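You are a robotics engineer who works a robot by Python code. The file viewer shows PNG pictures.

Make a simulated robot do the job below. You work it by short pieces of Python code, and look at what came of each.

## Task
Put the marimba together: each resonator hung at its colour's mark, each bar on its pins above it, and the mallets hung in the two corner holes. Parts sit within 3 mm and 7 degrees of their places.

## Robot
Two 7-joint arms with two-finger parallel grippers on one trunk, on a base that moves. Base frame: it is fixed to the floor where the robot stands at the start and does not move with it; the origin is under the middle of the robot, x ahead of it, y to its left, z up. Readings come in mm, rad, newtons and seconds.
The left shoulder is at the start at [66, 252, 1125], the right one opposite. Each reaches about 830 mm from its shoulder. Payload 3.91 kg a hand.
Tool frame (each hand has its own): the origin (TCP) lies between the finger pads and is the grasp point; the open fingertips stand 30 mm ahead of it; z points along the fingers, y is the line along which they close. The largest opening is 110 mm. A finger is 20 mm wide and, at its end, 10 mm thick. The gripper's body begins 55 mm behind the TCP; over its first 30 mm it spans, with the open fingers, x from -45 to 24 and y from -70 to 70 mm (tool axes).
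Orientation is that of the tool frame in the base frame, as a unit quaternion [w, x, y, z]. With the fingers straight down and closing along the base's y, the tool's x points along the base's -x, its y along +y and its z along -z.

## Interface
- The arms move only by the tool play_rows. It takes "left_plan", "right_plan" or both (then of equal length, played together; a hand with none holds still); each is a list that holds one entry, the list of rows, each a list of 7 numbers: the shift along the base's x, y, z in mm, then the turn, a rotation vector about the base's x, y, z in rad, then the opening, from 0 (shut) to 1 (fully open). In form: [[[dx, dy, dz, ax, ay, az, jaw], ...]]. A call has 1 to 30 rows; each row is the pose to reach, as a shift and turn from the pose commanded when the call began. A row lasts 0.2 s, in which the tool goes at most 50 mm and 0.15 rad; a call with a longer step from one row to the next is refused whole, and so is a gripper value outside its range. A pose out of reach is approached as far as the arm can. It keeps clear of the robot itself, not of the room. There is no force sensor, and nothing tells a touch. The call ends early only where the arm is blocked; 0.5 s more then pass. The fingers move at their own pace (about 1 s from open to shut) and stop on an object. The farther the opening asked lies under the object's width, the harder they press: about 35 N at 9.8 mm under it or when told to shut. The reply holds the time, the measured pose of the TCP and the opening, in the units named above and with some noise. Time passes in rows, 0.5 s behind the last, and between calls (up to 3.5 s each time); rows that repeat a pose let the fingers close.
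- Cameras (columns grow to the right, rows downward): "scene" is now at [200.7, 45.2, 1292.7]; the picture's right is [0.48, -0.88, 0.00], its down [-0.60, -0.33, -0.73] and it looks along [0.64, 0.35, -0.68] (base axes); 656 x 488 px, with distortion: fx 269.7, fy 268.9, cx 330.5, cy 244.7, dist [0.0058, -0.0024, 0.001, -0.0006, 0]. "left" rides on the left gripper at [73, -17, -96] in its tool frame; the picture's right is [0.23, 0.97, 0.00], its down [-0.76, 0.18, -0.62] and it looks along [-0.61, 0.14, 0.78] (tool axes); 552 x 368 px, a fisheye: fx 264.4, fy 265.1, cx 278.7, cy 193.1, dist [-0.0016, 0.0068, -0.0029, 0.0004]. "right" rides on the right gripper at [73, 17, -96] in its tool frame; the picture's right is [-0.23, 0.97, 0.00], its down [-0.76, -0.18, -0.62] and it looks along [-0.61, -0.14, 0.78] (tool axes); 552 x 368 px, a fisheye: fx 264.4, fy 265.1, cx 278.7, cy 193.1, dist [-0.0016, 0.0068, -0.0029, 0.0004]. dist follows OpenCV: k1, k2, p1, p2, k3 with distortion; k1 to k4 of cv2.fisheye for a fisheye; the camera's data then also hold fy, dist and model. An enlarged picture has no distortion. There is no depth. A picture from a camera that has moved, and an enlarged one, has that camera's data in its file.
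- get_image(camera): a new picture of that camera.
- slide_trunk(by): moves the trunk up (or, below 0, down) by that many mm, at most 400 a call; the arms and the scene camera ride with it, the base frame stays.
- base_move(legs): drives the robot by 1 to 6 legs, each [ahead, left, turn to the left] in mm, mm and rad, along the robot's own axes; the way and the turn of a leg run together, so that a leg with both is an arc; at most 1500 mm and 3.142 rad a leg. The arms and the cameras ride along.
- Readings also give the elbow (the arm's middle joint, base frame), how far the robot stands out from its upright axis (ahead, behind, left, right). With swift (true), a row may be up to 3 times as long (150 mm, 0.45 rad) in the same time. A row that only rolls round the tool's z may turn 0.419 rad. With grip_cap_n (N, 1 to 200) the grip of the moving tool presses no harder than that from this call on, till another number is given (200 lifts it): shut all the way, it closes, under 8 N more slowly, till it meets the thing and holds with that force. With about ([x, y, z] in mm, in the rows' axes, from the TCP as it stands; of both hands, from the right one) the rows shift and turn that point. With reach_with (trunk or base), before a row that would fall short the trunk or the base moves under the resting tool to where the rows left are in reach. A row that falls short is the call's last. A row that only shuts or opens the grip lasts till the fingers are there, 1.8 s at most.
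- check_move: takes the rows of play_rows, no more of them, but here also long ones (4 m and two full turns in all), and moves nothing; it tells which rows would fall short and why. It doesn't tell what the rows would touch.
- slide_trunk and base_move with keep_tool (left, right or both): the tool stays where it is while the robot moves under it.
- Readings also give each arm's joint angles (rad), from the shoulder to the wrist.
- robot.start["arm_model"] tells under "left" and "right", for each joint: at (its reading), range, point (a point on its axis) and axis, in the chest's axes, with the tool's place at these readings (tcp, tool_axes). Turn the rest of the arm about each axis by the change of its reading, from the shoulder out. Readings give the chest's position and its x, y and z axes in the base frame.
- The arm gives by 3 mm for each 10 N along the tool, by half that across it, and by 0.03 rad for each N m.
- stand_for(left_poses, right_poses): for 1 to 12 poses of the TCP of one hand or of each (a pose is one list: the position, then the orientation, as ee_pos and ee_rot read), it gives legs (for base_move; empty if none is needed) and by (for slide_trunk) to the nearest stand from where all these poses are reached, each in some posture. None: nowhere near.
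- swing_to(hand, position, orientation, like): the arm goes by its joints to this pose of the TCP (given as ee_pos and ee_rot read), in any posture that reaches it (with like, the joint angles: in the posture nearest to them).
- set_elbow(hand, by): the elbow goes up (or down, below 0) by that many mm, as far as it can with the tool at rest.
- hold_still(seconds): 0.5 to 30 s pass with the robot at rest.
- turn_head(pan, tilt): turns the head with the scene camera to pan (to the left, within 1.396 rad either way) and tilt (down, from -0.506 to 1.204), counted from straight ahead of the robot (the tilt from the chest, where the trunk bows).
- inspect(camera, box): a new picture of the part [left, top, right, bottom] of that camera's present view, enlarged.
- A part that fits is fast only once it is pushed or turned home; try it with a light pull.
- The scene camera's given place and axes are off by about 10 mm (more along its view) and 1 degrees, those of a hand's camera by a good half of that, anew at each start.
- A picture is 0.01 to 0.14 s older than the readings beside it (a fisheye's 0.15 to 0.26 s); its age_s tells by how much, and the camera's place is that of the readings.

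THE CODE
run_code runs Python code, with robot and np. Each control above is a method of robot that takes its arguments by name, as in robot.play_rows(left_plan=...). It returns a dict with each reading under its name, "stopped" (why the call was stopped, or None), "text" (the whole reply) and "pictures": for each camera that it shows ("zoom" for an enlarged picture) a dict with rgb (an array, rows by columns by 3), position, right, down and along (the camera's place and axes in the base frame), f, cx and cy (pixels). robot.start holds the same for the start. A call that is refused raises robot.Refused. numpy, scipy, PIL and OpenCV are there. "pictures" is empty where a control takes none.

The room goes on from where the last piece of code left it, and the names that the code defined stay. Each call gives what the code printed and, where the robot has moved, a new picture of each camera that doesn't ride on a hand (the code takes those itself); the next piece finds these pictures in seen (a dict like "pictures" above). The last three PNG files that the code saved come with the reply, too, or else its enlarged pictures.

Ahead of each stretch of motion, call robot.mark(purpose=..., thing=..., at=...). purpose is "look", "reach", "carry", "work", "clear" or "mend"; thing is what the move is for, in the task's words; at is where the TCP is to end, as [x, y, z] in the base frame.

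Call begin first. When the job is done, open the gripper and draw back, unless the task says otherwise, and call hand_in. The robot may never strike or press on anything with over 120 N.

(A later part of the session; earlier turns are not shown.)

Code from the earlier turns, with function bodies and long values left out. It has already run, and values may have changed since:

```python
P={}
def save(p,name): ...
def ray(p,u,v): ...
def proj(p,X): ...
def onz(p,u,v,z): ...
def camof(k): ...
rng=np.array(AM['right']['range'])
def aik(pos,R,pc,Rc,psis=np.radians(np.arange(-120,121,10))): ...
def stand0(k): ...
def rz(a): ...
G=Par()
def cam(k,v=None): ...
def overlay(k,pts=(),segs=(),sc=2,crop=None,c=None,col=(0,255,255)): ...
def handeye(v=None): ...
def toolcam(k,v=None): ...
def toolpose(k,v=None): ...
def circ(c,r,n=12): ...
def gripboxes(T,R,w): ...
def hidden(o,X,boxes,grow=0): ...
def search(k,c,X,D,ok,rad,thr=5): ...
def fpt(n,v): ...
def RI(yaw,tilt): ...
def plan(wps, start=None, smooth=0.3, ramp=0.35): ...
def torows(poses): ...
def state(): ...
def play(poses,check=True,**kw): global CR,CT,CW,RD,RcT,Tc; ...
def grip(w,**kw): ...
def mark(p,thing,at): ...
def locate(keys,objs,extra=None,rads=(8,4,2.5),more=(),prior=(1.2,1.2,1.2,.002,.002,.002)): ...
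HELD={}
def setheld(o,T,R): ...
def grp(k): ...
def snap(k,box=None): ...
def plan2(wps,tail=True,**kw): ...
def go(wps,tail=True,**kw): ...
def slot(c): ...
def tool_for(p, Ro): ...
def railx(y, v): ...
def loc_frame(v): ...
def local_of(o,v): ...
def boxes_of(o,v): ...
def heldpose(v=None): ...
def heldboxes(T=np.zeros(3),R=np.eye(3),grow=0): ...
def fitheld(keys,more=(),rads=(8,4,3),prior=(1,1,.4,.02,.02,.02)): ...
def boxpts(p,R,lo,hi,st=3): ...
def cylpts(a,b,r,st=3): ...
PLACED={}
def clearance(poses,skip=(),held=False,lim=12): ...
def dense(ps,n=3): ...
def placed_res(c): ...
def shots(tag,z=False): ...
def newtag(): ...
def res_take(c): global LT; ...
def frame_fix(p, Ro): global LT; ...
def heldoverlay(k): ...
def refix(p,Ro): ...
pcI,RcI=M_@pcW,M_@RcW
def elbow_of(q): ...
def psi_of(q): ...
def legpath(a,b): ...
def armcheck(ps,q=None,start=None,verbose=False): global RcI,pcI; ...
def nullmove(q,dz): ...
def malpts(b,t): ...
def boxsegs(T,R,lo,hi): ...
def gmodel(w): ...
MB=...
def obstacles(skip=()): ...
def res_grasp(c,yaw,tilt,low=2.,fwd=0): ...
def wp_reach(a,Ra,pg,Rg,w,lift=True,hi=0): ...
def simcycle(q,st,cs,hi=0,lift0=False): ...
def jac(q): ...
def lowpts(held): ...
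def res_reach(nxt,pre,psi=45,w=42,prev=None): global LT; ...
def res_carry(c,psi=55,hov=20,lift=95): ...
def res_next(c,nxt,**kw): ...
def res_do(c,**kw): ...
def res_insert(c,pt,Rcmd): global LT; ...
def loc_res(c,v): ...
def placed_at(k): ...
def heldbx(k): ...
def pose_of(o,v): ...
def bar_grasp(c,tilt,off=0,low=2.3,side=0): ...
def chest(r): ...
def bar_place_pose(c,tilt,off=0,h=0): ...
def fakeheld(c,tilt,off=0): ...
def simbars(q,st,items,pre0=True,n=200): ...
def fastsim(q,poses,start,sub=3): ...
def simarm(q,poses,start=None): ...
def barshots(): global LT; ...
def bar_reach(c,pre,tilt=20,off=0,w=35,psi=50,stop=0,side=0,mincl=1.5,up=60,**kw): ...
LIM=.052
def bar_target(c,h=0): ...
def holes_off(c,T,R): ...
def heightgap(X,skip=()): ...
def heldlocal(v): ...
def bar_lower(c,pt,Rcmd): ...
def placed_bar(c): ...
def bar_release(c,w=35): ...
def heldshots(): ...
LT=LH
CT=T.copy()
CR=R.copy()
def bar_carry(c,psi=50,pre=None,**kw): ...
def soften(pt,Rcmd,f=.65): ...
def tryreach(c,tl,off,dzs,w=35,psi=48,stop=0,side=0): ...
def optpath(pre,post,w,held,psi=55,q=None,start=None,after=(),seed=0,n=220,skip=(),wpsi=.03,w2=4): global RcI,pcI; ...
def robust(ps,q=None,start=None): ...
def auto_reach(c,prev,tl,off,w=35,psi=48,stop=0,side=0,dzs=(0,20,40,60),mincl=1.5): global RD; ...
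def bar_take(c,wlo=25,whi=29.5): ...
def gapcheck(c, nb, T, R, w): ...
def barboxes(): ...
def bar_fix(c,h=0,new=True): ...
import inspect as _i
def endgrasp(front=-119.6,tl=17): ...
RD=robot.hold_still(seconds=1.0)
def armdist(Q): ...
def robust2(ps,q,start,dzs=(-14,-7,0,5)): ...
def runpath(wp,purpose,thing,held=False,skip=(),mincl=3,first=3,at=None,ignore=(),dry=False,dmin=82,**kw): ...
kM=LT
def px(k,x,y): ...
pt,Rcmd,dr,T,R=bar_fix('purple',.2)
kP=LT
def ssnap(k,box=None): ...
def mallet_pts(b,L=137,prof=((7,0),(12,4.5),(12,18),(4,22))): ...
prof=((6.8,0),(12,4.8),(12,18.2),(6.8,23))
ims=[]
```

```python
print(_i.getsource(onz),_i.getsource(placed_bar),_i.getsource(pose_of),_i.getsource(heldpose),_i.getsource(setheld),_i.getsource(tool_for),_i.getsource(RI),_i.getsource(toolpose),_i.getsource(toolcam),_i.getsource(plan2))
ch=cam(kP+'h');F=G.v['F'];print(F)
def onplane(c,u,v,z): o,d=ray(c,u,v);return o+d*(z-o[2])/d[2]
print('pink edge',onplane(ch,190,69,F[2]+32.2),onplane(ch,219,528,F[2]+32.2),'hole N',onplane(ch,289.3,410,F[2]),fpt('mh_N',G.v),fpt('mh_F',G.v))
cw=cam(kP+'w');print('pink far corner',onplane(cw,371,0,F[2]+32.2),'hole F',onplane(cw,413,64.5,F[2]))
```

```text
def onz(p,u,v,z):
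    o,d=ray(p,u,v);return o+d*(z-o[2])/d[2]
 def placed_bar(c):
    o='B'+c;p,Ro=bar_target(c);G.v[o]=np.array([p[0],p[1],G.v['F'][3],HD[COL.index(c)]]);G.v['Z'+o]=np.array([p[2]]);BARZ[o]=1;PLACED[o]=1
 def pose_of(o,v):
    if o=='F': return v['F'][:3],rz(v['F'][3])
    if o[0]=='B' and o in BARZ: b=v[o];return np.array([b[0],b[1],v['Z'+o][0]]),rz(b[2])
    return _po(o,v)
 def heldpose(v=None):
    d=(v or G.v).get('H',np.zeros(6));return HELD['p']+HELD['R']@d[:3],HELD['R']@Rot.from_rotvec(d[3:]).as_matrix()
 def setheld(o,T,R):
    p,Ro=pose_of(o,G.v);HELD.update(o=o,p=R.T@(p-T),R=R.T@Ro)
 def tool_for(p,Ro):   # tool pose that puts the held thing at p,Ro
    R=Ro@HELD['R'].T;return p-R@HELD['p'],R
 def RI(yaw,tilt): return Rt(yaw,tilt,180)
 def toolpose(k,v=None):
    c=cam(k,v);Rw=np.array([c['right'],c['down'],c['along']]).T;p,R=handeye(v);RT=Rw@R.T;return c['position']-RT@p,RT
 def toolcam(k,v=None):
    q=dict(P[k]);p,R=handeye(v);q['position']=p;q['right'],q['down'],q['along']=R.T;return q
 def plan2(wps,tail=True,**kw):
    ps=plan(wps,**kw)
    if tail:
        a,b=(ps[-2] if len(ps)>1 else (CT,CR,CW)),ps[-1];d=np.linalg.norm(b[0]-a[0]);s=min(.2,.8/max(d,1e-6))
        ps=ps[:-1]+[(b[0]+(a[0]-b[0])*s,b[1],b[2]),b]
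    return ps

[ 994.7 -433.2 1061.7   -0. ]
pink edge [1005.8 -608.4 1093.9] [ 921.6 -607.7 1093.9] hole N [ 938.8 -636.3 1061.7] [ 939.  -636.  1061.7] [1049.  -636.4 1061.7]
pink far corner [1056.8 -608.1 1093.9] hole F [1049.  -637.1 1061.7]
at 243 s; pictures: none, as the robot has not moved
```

```python
HH=22.8;ML=142
def mal_pose(top,yaw,tl,depth=18.6):
    R=RI(yaw,tl);h=np.array([np.cos(np.radians(yaw)),np.sin(np.radians(yaw)),0]);back=np.interp(tl,[0,15,30,45],[10,8.5,5,1.5])
    corner=np.array(top,float)-[0,0,depth]-h*back
    return corner-R@[-10,0,30],R
def hole(s,h=0): return fpt('mh_'+s,G.v)+[0,0,HH+h]
SH=np.array([345.5,-392.6,1257])
_gm=gmodel
def gmodel_c(w): return _gm(w)+[('cons',[-45,-70,-85],[24,70,-55])]
gmodel=gmodel_c
for s,tls,yaws in[('F',(42,45,48),(0,5,10)),('N',(10,15,20,25),(-8,0,8))]:
    for tl in tls:
        for yaw in yaws:
            p,R=mal_pose(hole(s),yaw,tl);d=[np.linalg.norm(p+[0,0,h]-190*R[:,2]-SH) for h in(0,125,140)]
            ik=[aik(p+[0,0,h],R,pcI,RcI,np.radians(np.arange(20,101,10)))[1] for h in(0,130)]
            ik=[[(x[0],round(x[1][1],2)) for x in a if x[1][1]>1.7 and x[1][5]>0 and abs(x[1][0]-1)<1] for a in ik]
            print(s,tl,yaw,np.round(d),clearance([(p,R,28)],lim=9,skip=['ML','MR']),'q2 at psi 30/50/80',[[v for ps_,v in a if ps_ in(30,50,80)] for a in ik])
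gmodel=_gm
```

```text
F 42 0 [613. 621. 624.] {'rails/tip2': (-2.7, 0), 'Bpink/fin': (-0.9, 0), 'Bpink/tip2': (2.0, 0), 'Bpink/tip': (3.7, 0), 'rails/fin': (4.1, 0), 'rails/tip': (5.5, 0), 'pins/cons': (8.0, 0)} q2 at psi 30/50/80 [[np.float64(2.25), np.float64(2.32), np.float64(2.37)], [np.float64(2.32), np.float64(2.35), np.float64(2.36)]]
F 42 5 [618. 626. 629.] {'rails/tip2': (-1.9, 0), 'Bpink/fin': (0.5, 0), 'Bpink/tip2': (1.3, 0), 'Bpink/tip': (3.0, 0), 'rails/tip': (3.4, 0), 'pins/cons': (5.0, 0), 'rails/fin': (5.4, 0)} q2 at psi 30/50/80 [[np.float64(2.24), np.float64(2.31), np.float64(2.36)], [np.float64(2.3), np.float64(2.33), np.float64(2.34)]]
F 42 10 [625. 633. 636.] {'rails/tip2': (-1.2, 0), 'Bpink/tip2': (0.9, 0), 'rails/tip': (1.4, 0), 'Bpink/fin': (1.7, 0), 'Bpink/tip': (2.2, 0), 'pins/cons': (2.8, 0), 'rails/fin': (7.0, 0)} q2 at psi 30/50/80 [[np.float64(2.23), np.float64(2.29), np.float64(2.34)], [np.float64(2.26), np.float64(2.29), np.float64(2.3)]]
F 45 0 [605. 612. 615.] {'rails/tip2': (-2.7, 0), 'Bpink/fin': (-0.9, 0), 'Bpink/tip2': (2.0, 0), 'rails/fin': (3.4, 0), 'Bpink/tip': (3.7, 0), 'pins/cons': (3.8, 0), 'rails/tip': (6.0, 0), 'Bpink/cons': (7.4, 0)} q2 at psi 30/50/80 [[np.float64(2.28), np.float64(2.35), np.float64(2.41)], [np.float64(2.36), np.float64(2.4), np.float64(2.41)]]
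F 45 5 [611. 618. 621.] {'rails/tip2': (-1.9, 0), 'Bpink/fin': (0.5, 0), 'pins/cons': (1.0, 0), 'Bpink/tip2': (1.3, 0), 'Bpink/tip': (2.9, 0), 'rails/tip': (4.0, 0), 'rails/fin': (4.9, 0), 'Bpink/cons': (7.4, 0)} q2 at psi 30/50/80 [[np.float64(2.27), np.float64(2.34), np.float64(2.4)], [np.float64(2.34), np.float64(2.38), np.float64(2.39)]]
F 45 10 [618. 625. 628.] {'rails/tip2': (-1.2, 0), 'pins/cons': (-1.1, 0), 'Bpink/tip2': (0.9, 0), 'Bpink/fin': (1.8, 0), 'rails/tip': (1.9, 0), 'Bpink/tip': (2.1, 0), 'rails/fin': (6.5, 0), 'Bpink/cons': (7.4, 0)} q2 at psi 30/50/80 [[np.float64(2.26), np.float64(2.33), np.float64(2.38)], [np.float64(2.32), np.float64(2.35), np.float64(2.37)]]
F 48 0 [598. 604. 606.] {'rails/tip2': (-2.7, 0), 'pins/cons': (-1.0, 0), 'Bpink/fin': (-0.9, 0), 'Bpink/tip2': (2.0, 0), 'Bpink/cons': (3.1, 0), 'rails/fin': (3.3, 0), 'Bpink/tip': (3.7, 0), 'rails/tip': (5.9, 0)} q2 at psi 30/50/80 [[np.float64(2.3), np.float64(2.38), np.float64(2.45)], [np.float64(2.39), np.float64(2.43), np.float64(2.45)]]
F 48 5 [605. 610. 612.] {'pins/cons': (-3.7, 0), 'rails/tip2': (-1.9, 0), 'Bpink/fin': (0.5, 0), 'Bpink/tip2': (1.3, 0), 'Bpink/tip': (2.9, 0), 'Bpink/cons': (2.9, 0), 'rails/tip': (3.8, 0), 'rails/fin': (4.9, 0)} q2 at psi 30/50/80 [[np.float64(2.3), np.float64(2.37), np.float64(2.44)], [np.float64(2.38), np.float64(2.42), np.float64(2.44)]]
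F 48 10 [612. 617. 620.] {'pins/cons': (-4.2, 0), 'rails/tip2': (-1.2, 0), 'Bpink/tip2': (0.9, 0), 'rails/tip': (1.8, 0), 'Bpink/fin': (2.1, 0), 'Bpink/tip': (2.2, 0), 'Bpink/cons': (2.9, 0), 'rails/fin': (6.6, 0)} q2 at psi 30/50/80 [[np.float64(2.29), np.float64(2.36), np.float64(2.42)], [np.float64(2.36), np.float64(2.4), np.float64(2.42)]]
N 10 -8 [606. 624. 628.] {'rails/tip2': (-1.5, 0), 'Bpink/fin': (-0.3, 0), 'rails/tip': (0.2, 0), 'Bpink/tip2': (0.5, 0)} q2 at psi 30/50/80 [[np.float64(2.31), np.float64(2.37), np.float64(2.41)], [np.float64(2.34), np.float64(2.36), np.float64(2.36)]]
N 10 0 [608. 626. 630.] {'Bpink/fin': (-0.6, 0), 'rails/tip2': (-0.1, 0), 'rails/tip': (0.3, 0), 'Bpink/tip2': (2.0, 0)} q2 at psi 30/50/80 [[np.float64(2.31), np.float64(2.37), np.float64(2.41)], [np.float64(2.33), np.float64(2.36), np.float64(2.35)]]
N 10 8 [610. 628. 632.] {'Bpink/fin': (0.7, 0), 'Bpink/tip2': (0.9, 0), 'rails/tip': (2.9, 0), 'rails/tip2': (2.9, 0)} q2 at psi 30/50/80 [[np.float64(2.31), np.float64(2.36), np.float64(2.4)], [np.float64(2.32), np.float64(2.35), np.float64(2.34)]]
N 15 -8 [588. 606. 610.] {'rails/tip2': (-1.5, 0), 'Bpink/fin': (-1.0, 0), 'Bpink/tip2': (0.0, 0), 'rails/tip': (0.2, 0), 'Bpink/tip': (8.8, 0)} q2 at psi 30/50/80 [[np.float64(2.38), np.float64(2.44), np.float64(2.49)], [np.float64(2.44), np.float64(2.47), np.float64(2.46)]]
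N 15 0 [591. 609. 613.] {'Bpink/fin': (-0.8, 0), 'rails/tip': (-0.1, 0), 'rails/tip2': (-0.0, 0), 'Bpink/tip2': (2.0, 0), 'Bpink/tip': (8.0, 0)} q2 at psi 30/50/80 [[np.float64(2.38), np.float64(2.44), np.float64(2.49)], [np.float64(2.43), np.float64(2.46), np.float64(2.46)]]
N 15 8 [594. 612. 616.] {'Bpink/tip2': (1.0, 0), 'Bpink/fin': (1.0, 0), 'rails/tip': (2.9, 0), 'rails/tip2': (2.9, 0), 'Bpink/tip': (7.4, 0)} q2 at psi 30/50/80 [[np.float64(2.38), np.float64(2.44), np.float64(2.48)], [np.float64(2.42), np.float64(2.46), np.float64(2.45)]]
N 20 -8 [571. 589. 593.] {'rails/tip2': (-1.5, 0), 'Bpink/fin': (-1.3, 0), 'Bpink/tip2': (0.0, 0), 'rails/tip': (0.2, 0), 'Bpink/tip': (7.7, 0)} q2 at psi 30/50/80 [[np.float64(2.43), np.float64(2.5), np.float64(2.55)], [np.float64(2.51), np.float64(2.55), np.float64(2.54)]]
N 20 0 [575. 592. 596.] {'Bpink/fin': (-0.9, 0), 'rails/tip': (-0.0, 0), 'rails/tip2': (0.1, 0), 'Bpink/tip2': (2.0, 0), 'Bpink/tip': (6.7, 0)} q2 at psi 30/50/80 [[np.float64(2.43), np.float64(2.5), np.float64(2.56)], [np.float64(2.51), np.float64(2.54), np.float64(2.54)]]
N 20 8 [580. 597. 601.] {'Bpink/tip2': (1.0, 0), 'Bpink/fin': (1.0, 0), 'rails/tip': (2.1, 0), 'rails/tip2': (3.1, 0), 'Bpink/tip': (6.0, 0)} q2 at psi 30/50/80 [[np.float64(2.43), np.float64(2.5), np.float64(2.55)], [np.float64(2.5), np.float64(2.54), np.float64(2.53)]]
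N 25 -8 [555. 571. 575.] {'Bpink/fin': (-2.1, 0), 'rails/tip2': (-1.5, 0), 'Bpink/tip2': (0.0, 0), 'rails/tip': (0.2, 0), 'Bpink/tip': (6.7, 0)} q2 at psi 30/50/80 [[np.float64(2.48), np.float64(2.55)], []]
N 25 0 [559. 576. 580.] {'Bpink/fin': (-0.9, 0), 'rails/tip': (-0.9, 0), 'rails/tip2': (-0.4, 0), 'Bpink/tip2': (2.0, 0), 'Bpink/tip': (5.5, 0)} q2 at psi 30/50/80 [[np.float64(2.48), np.float64(2.56)], []]
N 25 8 [566. 582. 586.] {'Bpink/tip2': (0.9, 0), 'Bpink/fin': (1.0, 0), 'rails/tip': (1.9, 0), 'rails/tip2': (2.5, 0), 'Bpink/tip': (4.8, 0)} q2 at psi 30/50/80 [[np.float64(2.48), np.float64(2.56)], [np.float64(2.56)]]
at 243 s; pictures: none, as the robot has not moved
```

```python
_hb=heldboxes
def heldboxes(T=np.zeros(3),R=np.eye(3),grow=0):
    if HELD['o'][0]!='M': return _hb(T,R,grow)
    p,Ro=heldpose();a=12+grow;s=4+grow
    return [(T+R@p,R@Ro,[-a,-a,-HH],[a,a,0]),(T+R@p,R@Ro,[-s,-s,-HELD['len']],[s,s,-HH])]
def mal_pose(top,yaw,tl,depth=17.5):
    R=RI(yaw,tl);h=np.array([np.cos(np.radians(yaw)),np.sin(np.radians(yaw)),0]);back=np.interp(tl,[0,15,30,45],[10,8.5,5,1.2])
    return np.array(top,float)-[0,0,depth]-h*back-R@[-10,0,30],R
gmodel=gmodel_c
PLACED['Bpurple']=1;placed_bar('purple')
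for s,yaw,tl,dp,h in[('F',0,45,16.5,5.5),('F',3,45,16.5,5.5),('F',3,45,16.5,7),('N',8,15,17.5,1),('N',8,15,16.5,2),('N',5,15,16.5,3)]:
    p,R=mal_pose(hole(s,h),yaw,tl,dp);print(s,yaw,tl,dp,h,p,clearance([(p,R,28)],lim=7,skip=['ML','MR']))
    c_=p+R@handeye()[0];tip=hole(s)-[0,0,ML];top=hole(s);u=c_-tip
    print('   sight line to the tip passes the head at r',[round(np.linalg.norm(u[:2])*(ML-z)/u[2],1) for z in(4.5,18)],'camera rel top',c_-top)
gmodel=_gm
a=CT.copy();wr=35;pre=[(a+[0,0,20],None,wr,90),(a+[-4,2,45],None,wr,180)];st=(pre[-1][0],CR,wr)
armcheck([(CT,CR,0)]);q1=fastsim(RD['right_joint angles'],plan([(st[0],None,None,100)]),(CT,CR))[0][-1]
cand={}
for yaw in(8,30,55):
    pg,Rg=mal_pose(MB['R'][1],yaw,15,16.5);w=42
    post=[(pg+[0,0,55],Rg,w,235),(pg+[0,0,20],Rg,w,150),(pg,Rg,w,50)]
    wp=optpath([],post,w,False,psi=48,q=q1,start=st,w2=1,wpsi=.02,n=140);ps=plan2(wp,start=st);Q,dm,dl,mg=armcheck(ps,q1,st);robust2(ps,q1,st);print(yaw,len(ps),clearance(dense(ps)[4:],lim=25));cand[yaw]=wp
```

```text
F 0 45 16.5 5.5 [1033.6 -636.4 1101.8] {'Bpink/fin': (-0.7, 0), 'rails/tip2': (-0.5, 0), 'Bpink/tip2': (2.0, 0), 'Bpink/tip': (3.7, 0), 'rails/tip': (6.4, 0)}
   sight line to the tip passes the head at r [np.float64(18.1), np.float64(16.3)] camera rel top [-30.4 -18.3 128.3]
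F 3 45 16.5 5.5 [1033.7 -637.2 1101.8] {'rails/tip2': (-1.3, 0), 'Bpink/fin': (0.3, 0), 'Bpink/tip2': (1.5, 0), 'Bpink/tip': (3.1, 0), 'rails/tip': (5.2, 0)}
   sight line to the tip passes the head at r [np.float64(18.1), np.float64(16.3)] camera rel top [-29.4 -19.9 128.3]
F 3 45 16.5 7 [1033.7 -637.2 1103.3] {'rails/tip2': (-0.3, 0), 'Bpink/fin': (0.3, 0), 'Bpink/tip2': (1.6, 0), 'Bpink/tip': (3.1, 0), 'rails/tip': (5.2, 0)}
   sight line to the tip passes the head at r [np.float64(18.0), np.float64(16.2)] camera rel top [-29.4 -19.9 129.8]
N 8 15 17.5 1 [ 932.4 -636.9 1099.6] {'Bpink/tip2': (0.9, 0), 'Bpink/fin': (2.0, 0), 'rails/tip': (2.9, 0), 'rails/tip2': (3.1, 0), 'Bpink/tip': (5.5, 0)}
   sight line to the tip passes the head at r [np.float64(21.2), np.float64(19.1)] camera rel top [ 38.  -13.1 118.7]
N 8 15 16.5 2 [ 932.4 -636.9 1101.6] {'Bpink/tip2': (0.9, 0), 'rails/tip': (2.8, 0), 'rails/tip2': (3.0, 0), 'Bpink/fin': (3.7, 0), 'Bpink/tip': (3.9, 0)}
   sight line to the tip passes the head at r [np.float64(21.0), np.float64(19.0)] camera rel top [ 38.  -13.1 120.7]
N 5 15 16.5 3 [ 932.4 -636.6 1102.6] {'Bpink/tip2': (1.3, 0), 'rails/tip': (1.7, 0), 'rails/tip2': (2.1, 0), 'Bpink/tip': (3.6, 0), 'Bpink/fin': (4.0, 0)}
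   sight line to the tip passes the head at r [np.float64(21.0), np.float64(18.9)] camera rel top [ 37.3 -15.1 121.7]
  arm: to fruit 178 to parts 474 psi 51 -> 51 q end [1.15, 2.48, -1.74, 1.3, -1.07, 0.9, 0.31] margin 0.08 j 2 max step 0
  via [ 50.   6.   6. 186. -62. 119. -11.  71.] cost 4.86
  arm: to fruit 181 to parts 206 psi 40 -> 23 q end [-0.2, 2.5, -0.38, 2.01, -1.14, 0.66, 1.76] margin 0.05 j 2 max step 0.18
  (dz,psi,q2min,step,q6min,fruit) [(-14, 23, 2.5, 0.18, 0.66, 181), (-7, 23, 2.5, 0.18, 0.66, 181), (0, 23, 2.5, 0.18, 0.66, 181), (5, 23, 2.5, 0.18, 0.66, 181)]
8 19 {'MR/tip': (8.9, 44), 'MR/tip2': (8.9, 45), 'MR/fin': (19.6, 52)}
  via [  81.    8.   26.  -68.   63.  -15.   64. -230.] cost 4.69
  arm: to fruit 181 to parts 206 psi 42 -> 40 q end [-0.01, 2.27, -0.37, 2.06, -1.4, 0.79, 1.51] margin 0.05 j 2 max step 0.2
  (dz,psi,q2min,step,q6min,fruit) [(-14, 40, 2.27, 0.21, 0.79, 181), (-7, 40, 2.27, 0.2, 0.79, 181), (0, 40, 2.27, 0.2, 0.79, 181), (5, 40, 2.27, 0.24, 0.77, 181)]
30 19 {'MR/tip': (8.9, 44), 'MR/tip2': (8.9, 45), 'MR/fin': (19.6, 52)}
  via [ 70. -19.  -4. -70. -29.  65.  12.  17.] cost 4.49
  arm: to fruit 181 to parts 206 psi 41 -> 46 q end [0.13, 2.2, -0.47, 2.07, -1.41, 0.75, 1.02] margin 0.05 j 2 max step 0.2
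  (dz,psi,q2min,step,q6min,fruit) [(-14, 46, 2.2, 0.21, 0.68, 181), (-7, 46, 2.2, 0.2, 0.69, 181), (0, 46, 2.2, 0.2, 0.69, 181), (5, 46, 2.2, 0.22, 0.68, 181)]
55 19 {'MR/tip': (9.0, 52), 'MR/tip2': (9.0, 52), 'MR/fin': (19.7, 52)}
at 243 s; pictures: none, as the robot has not moved
```

```python
print(LIM,rng[1])
L0=LIM
def both(ps,q,start):
    global LIM
    out=[]
    for LIM in(L0,.025,0.): print('  LIM',LIM,end='');out+=robust2(ps,q,start,(-10,0,5))
    LIM=L0;return out
for yaw in(30,55):
    ps=plan2(pre+cand[yaw]);print(yaw,len(ps));both(ps,np.array(RD['right_joint angles']),(CT,CR))
    for p_ in ps: print(p_[0].round(),end=' ')
    print()
```

```text
0.052 [-0.4  2.6]
30 21
  LIM 0.052  (dz,psi,q2min,step,q6min,fruit) [(-10, 41, 2.27, 0.2, 0.8, 177), (0, 41, 2.27, 0.17, 0.8, 178), (5, 41, 2.27, 0.17, 0.8, 179)]
  LIM 0.025  (dz,psi,q2min,step,q6min,fruit) [(-10, 40, 2.28, 0.13, 0.79, 177), (0, 34, 2.36, 0.13, 0.7, 178), (5, 34, 2.36, 0.14, 0.7, 179)]
  LIM 0.0  (dz,psi,q2min,step,q6min,fruit) [(-10, 40, 2.28, 0.13, 0.79, 177), (0, 30, 2.41, 0.12, 0.64, 178), (5, 29, 2.42, 0.13, 0.63, 179)]
[ 931. -548. 1124.] [ 930. -547. 1144.] [ 925. -528. 1164.] [ 920. -485. 1169.] [ 914. -440. 1174.] [ 908. -396. 1179.] [ 888. -357. 1184.] [ 858. -324. 1192.] [ 828. -290. 1199.] [ 799. -256. 1205.] [ 769. -224. 1201.] [ 739. -192. 1188.] [ 709. -161. 1175.] [ 679. -129. 1161.] [ 650.  -97. 1148.] [ 626.  -72. 1132.] [ 621.  -67. 1108.] [ 621.  -67. 1092.] [ 621.  -67. 1084.] [ 621.  -67. 1081.] [ 621.  -67. 1080.] 
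55 20
  LIM 0.052  (dz,psi,q2min,step,q6min,fruit) [(-10, 46, 2.2, 0.24, 0.72, 177), (0, 46, 2.2, 0.17, 0.72, 178), (5, 46, 2.2, 0.15, 0.72, 179)]
  LIM 0.025  (dz,psi,q2min,step,q6min,fruit) [(-10, 57, 2.05, 0.15, 0.88, 176), (0, 48, 2.18, 0.15, 0.78, 178), (5, 42, 2.24, 0.15, 0.7, 179)]
  LIM 0.0  (dz,psi,q2min,step,q6min,fruit) [(-10, 57, 2.05, 0.15, 0.88, 176), (0, 48, 2.18, 0.15, 0.78, 178), (5, 42, 2.24, 0.15, 0.7, 179)]
[ 931. -548. 1124.] [ 930. -547. 1145.] [ 923. -526. 1160.] [ 913. -482. 1157.] [ 903. -437. 1153.] [ 885. -395. 1150.] [ 857. -359. 1151.] [ 827. -323. 1152.] [ 797. -287. 1153.] [ 768. -251. 1154.] [ 738. -215. 1155.] [ 709. -179. 1156.] [ 680. -143. 1152.] [ 652. -107. 1144.] [ 628.  -76. 1132.] [ 623.  -69. 1109.] [ 623.  -69. 1093.] [ 623.  -69. 1084.] [ 623.  -69. 1081.] [ 623.  -69. 1080.]
at 243 s; pictures: none, as the robot has not moved
```

```python
pg,Rg=mal_pose(MB['R'][1]+[0,0,.3],55,15,17.0)
wp=cand[55][:2]+[(pg+[0,0,55],Rg,42,235),(pg+[0,0,20],Rg,42,150),(pg,Rg,42,50)]
pre=bar_release('purple')
runpath(pre+wp,'reach','mallet',ignore=list(PLACED),mincl=3,at=pg)
ks=barshots();snap(LT+'y',[215,90,345,220])
def malpts(T,R,b=None): return np.vstack([circ(b-[0,0,z],r,24)[0] for r,z in((6.8,0),(11.9,4.5),(11.9,18))]+[circ(np.r_[b[:2],944],4.8,16)[0]])
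save(overlay(LT+'y',malpts(0,0,MB['R'][1]),sc=2),'a.png');save(P[LT+'w']['rgb'],'b.png')
```

```text
t 243.3 stop None tcp [ 930.7 -548.4 1118.8] err [-0.6 -0.1  0.6] rot [0.07, 0.01, 0.12] w 35.1 elbow [ 573. -596. 1382.] q [1.15, 2.48, -1.74, 1.29, -1.07, 0.9, 0.3] chest [204.4, -375.6, 1259.3] {"right joints allow a turn about the tool's z of": [3.84, -3.316]}
20 rows {'Bpurple/tip': (5.8, 0), 'Bpink/tip': (6.6, 0), 'Bblue/tip': (6.6, 0)}
  arm: to fruit 178 to parts 206 psi 51 -> 46 q end [0.13, 2.2, -0.47, 2.07, -1.41, 0.75, 1.01] margin 0.05 j 2 max step 0.17
  if the elbow began 5 mm off: [(46, 2.2, 0.2, 0.73), (46, 2.2, 0.15, 0.73)]
t 247.5 stop None tcp [ 623.6  -68.  1081. ] err [1.1 0.6 0.8] rot [-0.09, 0.01, -0.13] w 42.1 elbow [ 655. -390. 1376.] q [0.37, 1.97, -0.5, 2.07, -1.57, 1.03, 1.04] chest [204.4, -375.5, 1259.2] {"right joints allow a turn about the tool's z of": [1.92, -4.014]}
  joints vs forecast 0.28 psi 64
at 248 s; pictures: scene, a.png, b.png
```

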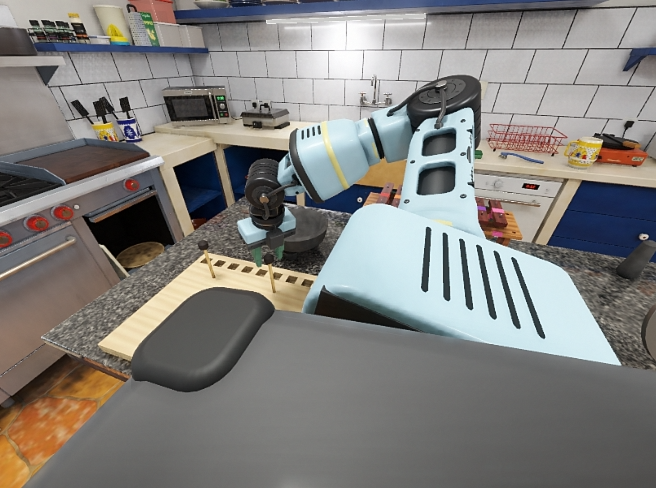

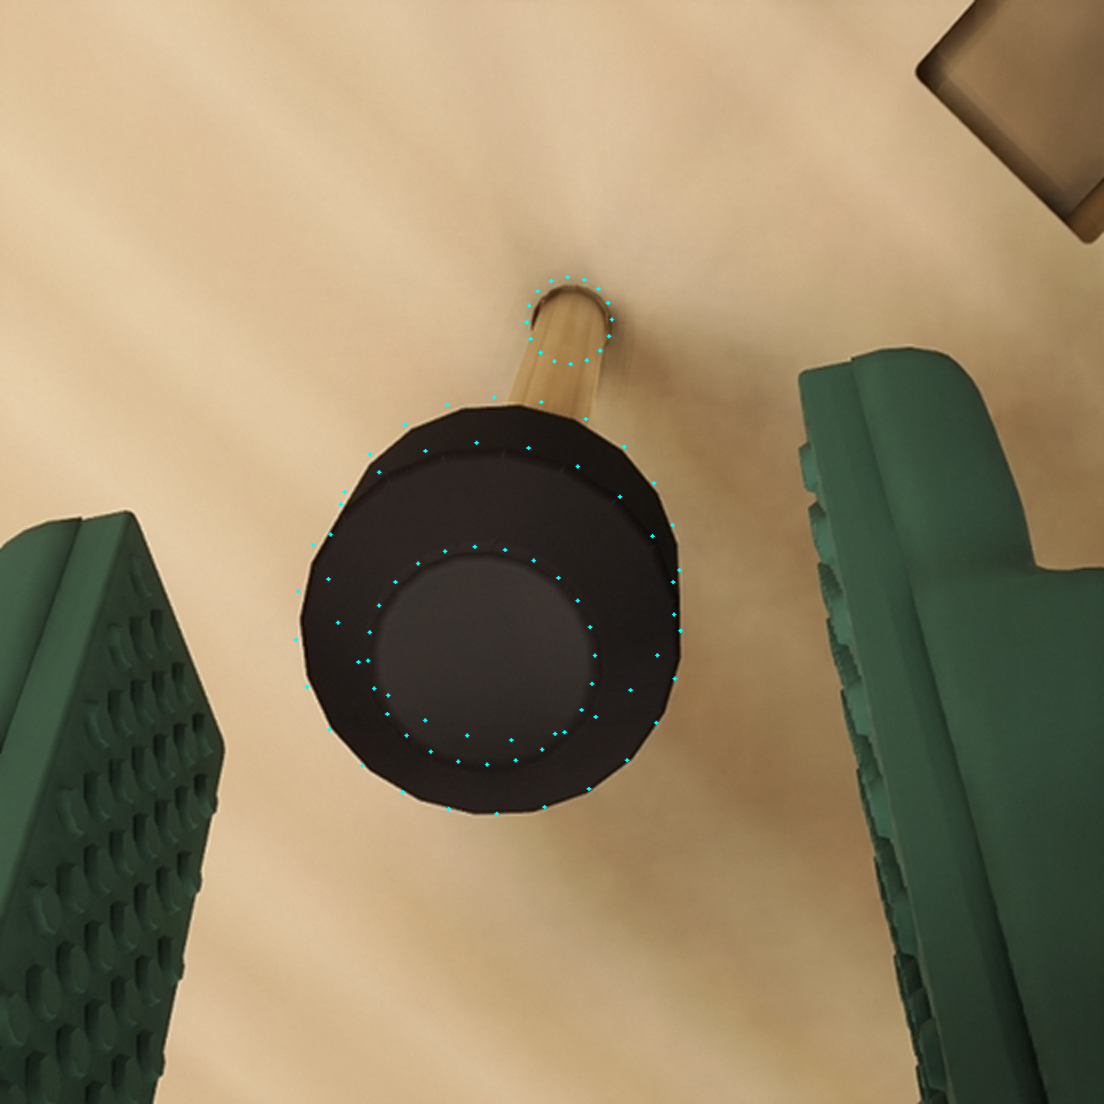

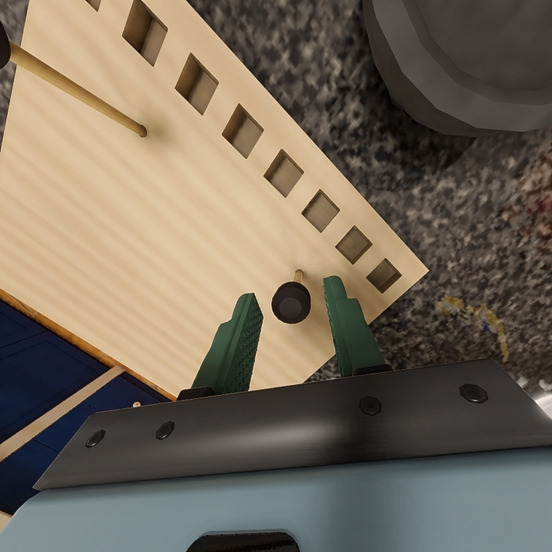

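```python
grip(0);ks=barshots();snap(LT+'y',[235,115,325,205]);ssnap('zg'+LT,[240,228,305,298])
save(overlay(LT+'y',malpts(0,0,MB['R'][1]),sc=2),'a.png');save(overlay('zg'+LT,[MB['R'][0],MB['R'][1]],sc=2),'b.png')
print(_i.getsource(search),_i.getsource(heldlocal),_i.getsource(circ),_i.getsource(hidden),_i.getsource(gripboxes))
```

```text
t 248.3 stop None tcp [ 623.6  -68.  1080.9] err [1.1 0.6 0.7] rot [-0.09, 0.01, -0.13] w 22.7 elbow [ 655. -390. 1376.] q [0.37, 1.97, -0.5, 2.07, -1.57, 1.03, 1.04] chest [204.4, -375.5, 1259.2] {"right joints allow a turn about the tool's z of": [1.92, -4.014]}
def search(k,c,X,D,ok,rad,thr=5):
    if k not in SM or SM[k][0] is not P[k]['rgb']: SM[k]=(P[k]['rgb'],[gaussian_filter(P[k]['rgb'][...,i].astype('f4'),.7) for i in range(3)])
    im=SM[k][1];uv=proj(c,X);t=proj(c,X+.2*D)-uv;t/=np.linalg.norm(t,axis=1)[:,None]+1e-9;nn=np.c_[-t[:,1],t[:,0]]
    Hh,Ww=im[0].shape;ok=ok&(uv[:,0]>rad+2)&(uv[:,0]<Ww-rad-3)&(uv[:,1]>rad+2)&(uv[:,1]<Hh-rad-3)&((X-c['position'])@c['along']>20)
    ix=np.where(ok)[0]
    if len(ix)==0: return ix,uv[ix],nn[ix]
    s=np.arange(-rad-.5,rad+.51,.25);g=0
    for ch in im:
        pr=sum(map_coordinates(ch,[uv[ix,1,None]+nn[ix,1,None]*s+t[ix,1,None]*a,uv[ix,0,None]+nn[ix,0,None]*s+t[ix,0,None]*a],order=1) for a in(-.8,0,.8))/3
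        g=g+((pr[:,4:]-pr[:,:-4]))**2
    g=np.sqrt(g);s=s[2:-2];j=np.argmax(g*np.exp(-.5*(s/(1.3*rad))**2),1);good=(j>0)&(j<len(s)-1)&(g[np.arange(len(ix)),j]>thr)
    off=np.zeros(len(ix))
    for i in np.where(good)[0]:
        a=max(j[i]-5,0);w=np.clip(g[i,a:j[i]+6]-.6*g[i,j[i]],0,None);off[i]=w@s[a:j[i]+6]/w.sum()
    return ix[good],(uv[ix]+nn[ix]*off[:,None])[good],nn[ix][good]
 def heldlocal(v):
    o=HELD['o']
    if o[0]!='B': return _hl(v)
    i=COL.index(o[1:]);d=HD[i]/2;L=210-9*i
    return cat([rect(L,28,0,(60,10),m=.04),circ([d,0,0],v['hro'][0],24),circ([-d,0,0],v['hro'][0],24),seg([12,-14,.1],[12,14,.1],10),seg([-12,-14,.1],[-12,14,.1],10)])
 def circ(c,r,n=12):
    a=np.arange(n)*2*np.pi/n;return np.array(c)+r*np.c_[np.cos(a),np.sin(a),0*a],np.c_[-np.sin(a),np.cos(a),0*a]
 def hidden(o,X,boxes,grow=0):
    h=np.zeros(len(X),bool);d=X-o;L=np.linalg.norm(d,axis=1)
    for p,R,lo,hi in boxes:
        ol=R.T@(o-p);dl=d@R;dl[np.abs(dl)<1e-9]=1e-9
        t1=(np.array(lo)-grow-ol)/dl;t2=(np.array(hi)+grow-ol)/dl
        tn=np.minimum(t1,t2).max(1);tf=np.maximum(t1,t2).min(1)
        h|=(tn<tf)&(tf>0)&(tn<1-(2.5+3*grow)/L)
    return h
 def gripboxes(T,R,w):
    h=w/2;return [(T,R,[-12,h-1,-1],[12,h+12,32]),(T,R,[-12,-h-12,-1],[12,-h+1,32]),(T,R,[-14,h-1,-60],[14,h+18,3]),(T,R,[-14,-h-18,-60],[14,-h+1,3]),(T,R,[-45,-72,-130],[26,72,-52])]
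at 248 s; pictures: scene, a.png, b.png
```

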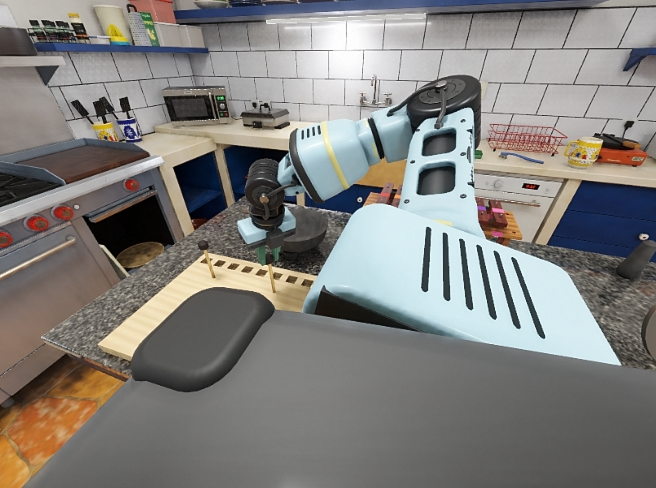

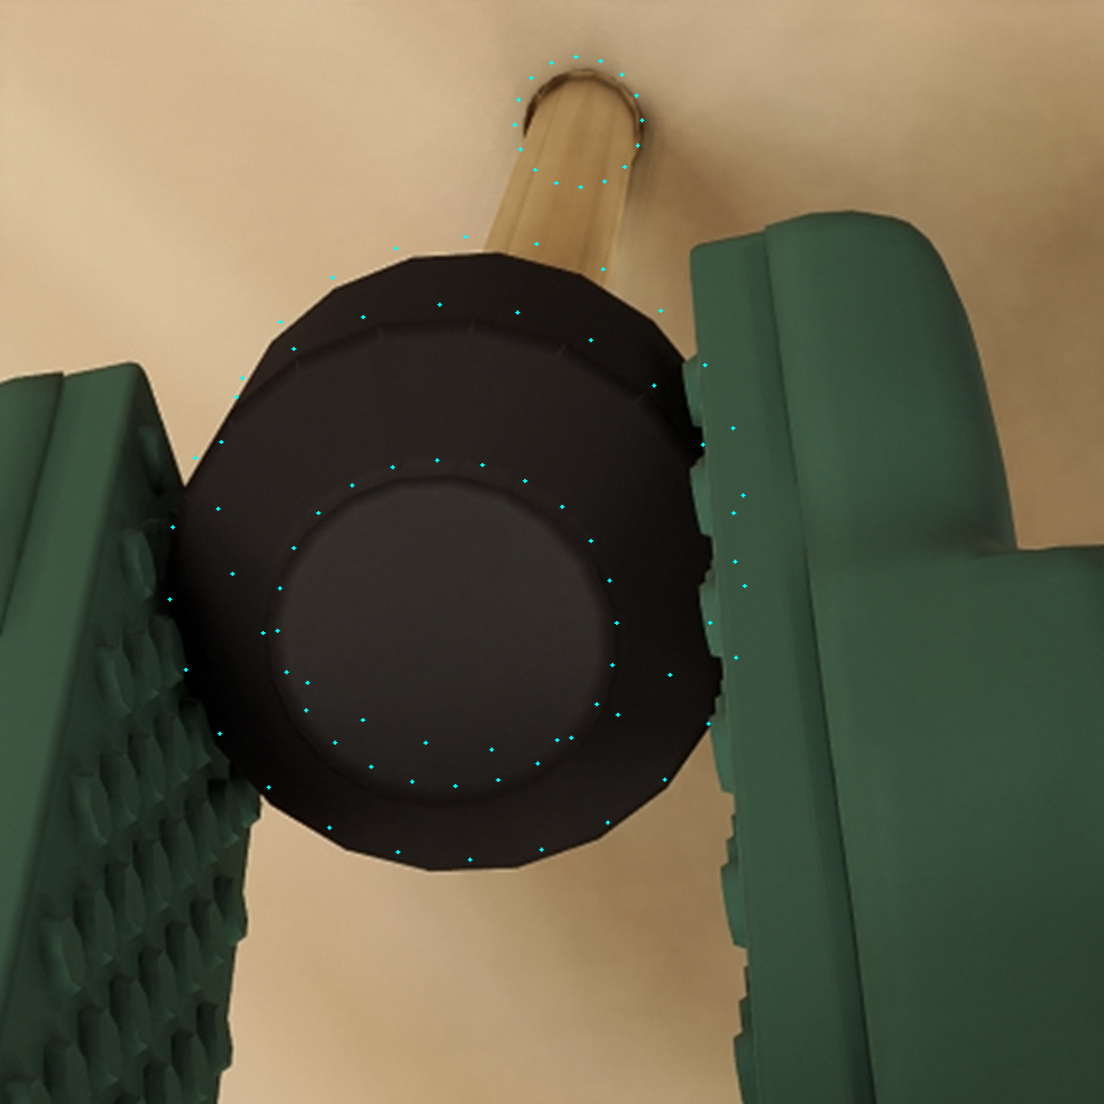

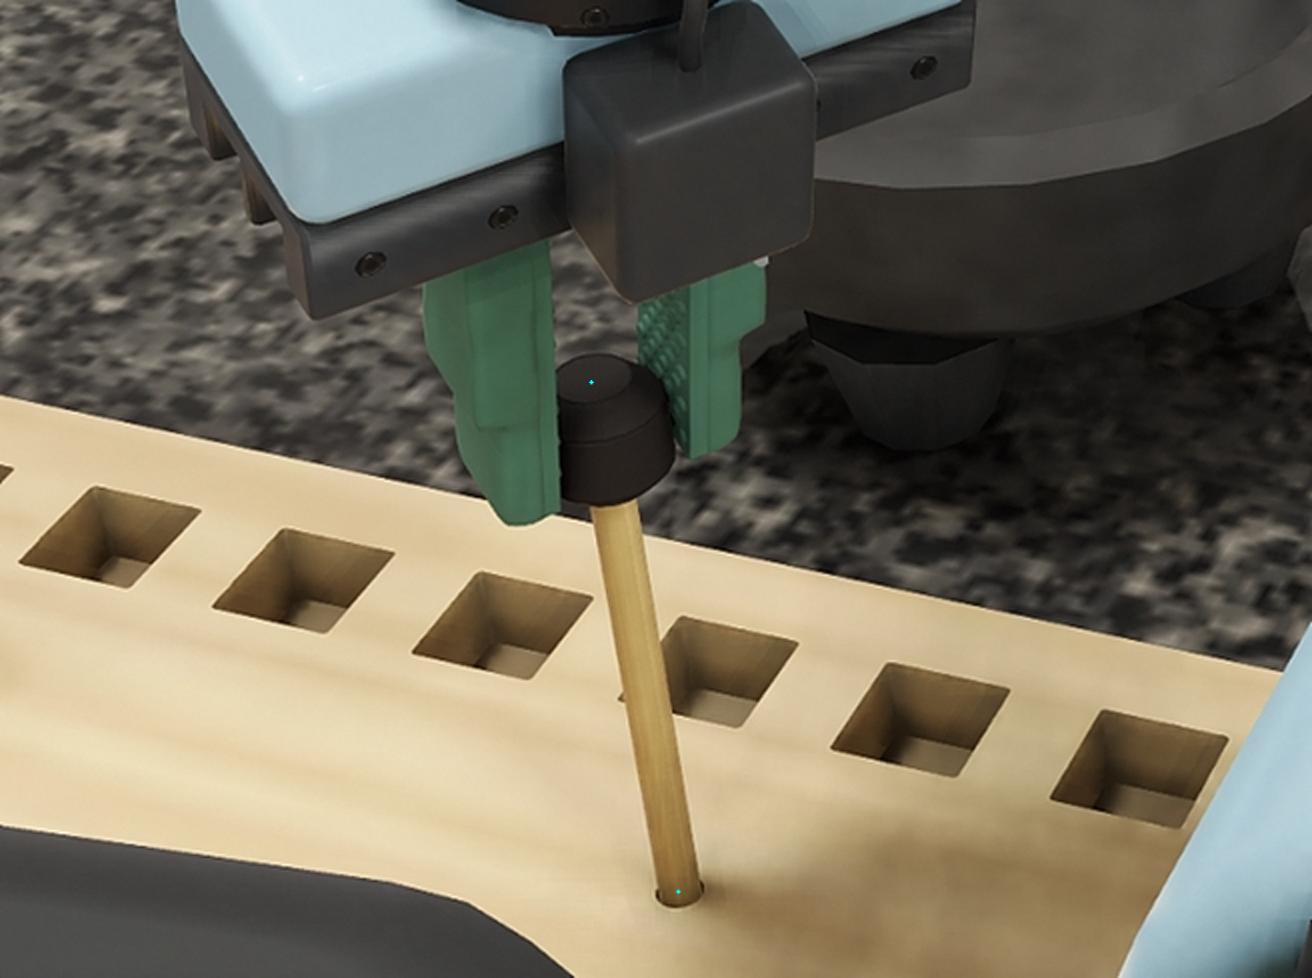

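```python
T,R=toolpose(LT+'y');top=onz(cam(LT+'y'),443/2-.25,640/2-.25,1065.6);sk=onz(cam(LT+'y'),585/2-.25,127/2-.25,944);print(T-CT,top,sk)
HELD.clear();HELD.update(o='MR',p=R.T@(top-T),R=R.T@rz(np.radians(55)),len=ML);MB0=dict(MB);del MB['R'];print(HELD['p'])
pN,RN=tool_for(hole('N'),rz(np.radians(8)));print(pN)
mark('carry','mallet',pN);a=CT.copy();go([(a+[0,0,22],None,None,60),(a+[0,0,45],None,None,110)])
ks=barshots();snap(LT+'y',[235,115,325,205]);snap(LT+'z',[262,105,307,150]);ssnap('zg'+LT,[240,215,305,290]);ssnap('zt'+LT,[250,255,295,295])
def malmodel(L=None):
    L=L or HELD['len'];p,Ro=heldpose();return np.vstack([circ([0,0,-z],r,n)[0] for r,z,n in((6.8,0,24),(11.9,4.5,24),(11.9,18,24),(4,L,16))])@Ro.T+p
T,R=toolpose(LT+'y')
save(overlay(LT+'y',malmodel(),sc=2,c=toolcam(LT+'y')),'a.png');save(overlay('zg'+LT,malmodel()@R.T+T,sc=2),'b.png');save(overlay('zt'+LT,sc=2),'c.png')
```

```text
[ 0. -0.  0.] [ 625.9  -63.4 1065.6] [626.4 -63.8 944. ]
[ 2.2 -0.2 15.7]
[ 932.9 -637.1 1099.1]
t 249.8 stop None tcp [ 622.   -67.6 1126.4] err [-0.5  1.1  1.2] rot [-0.09, 0.01, -0.13] w 22.7 elbow [ 648. -400. 1394.] q [0.42, 2.03, -0.45, 2.06, -1.45, 1.1, 0.98] chest [204.5, -375.4, 1259.2] {"right joints allow a turn about the tool's z of": [2.269, -3.84]}
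at 250 s; pictures: scene, a.png, b.png, c.png
```

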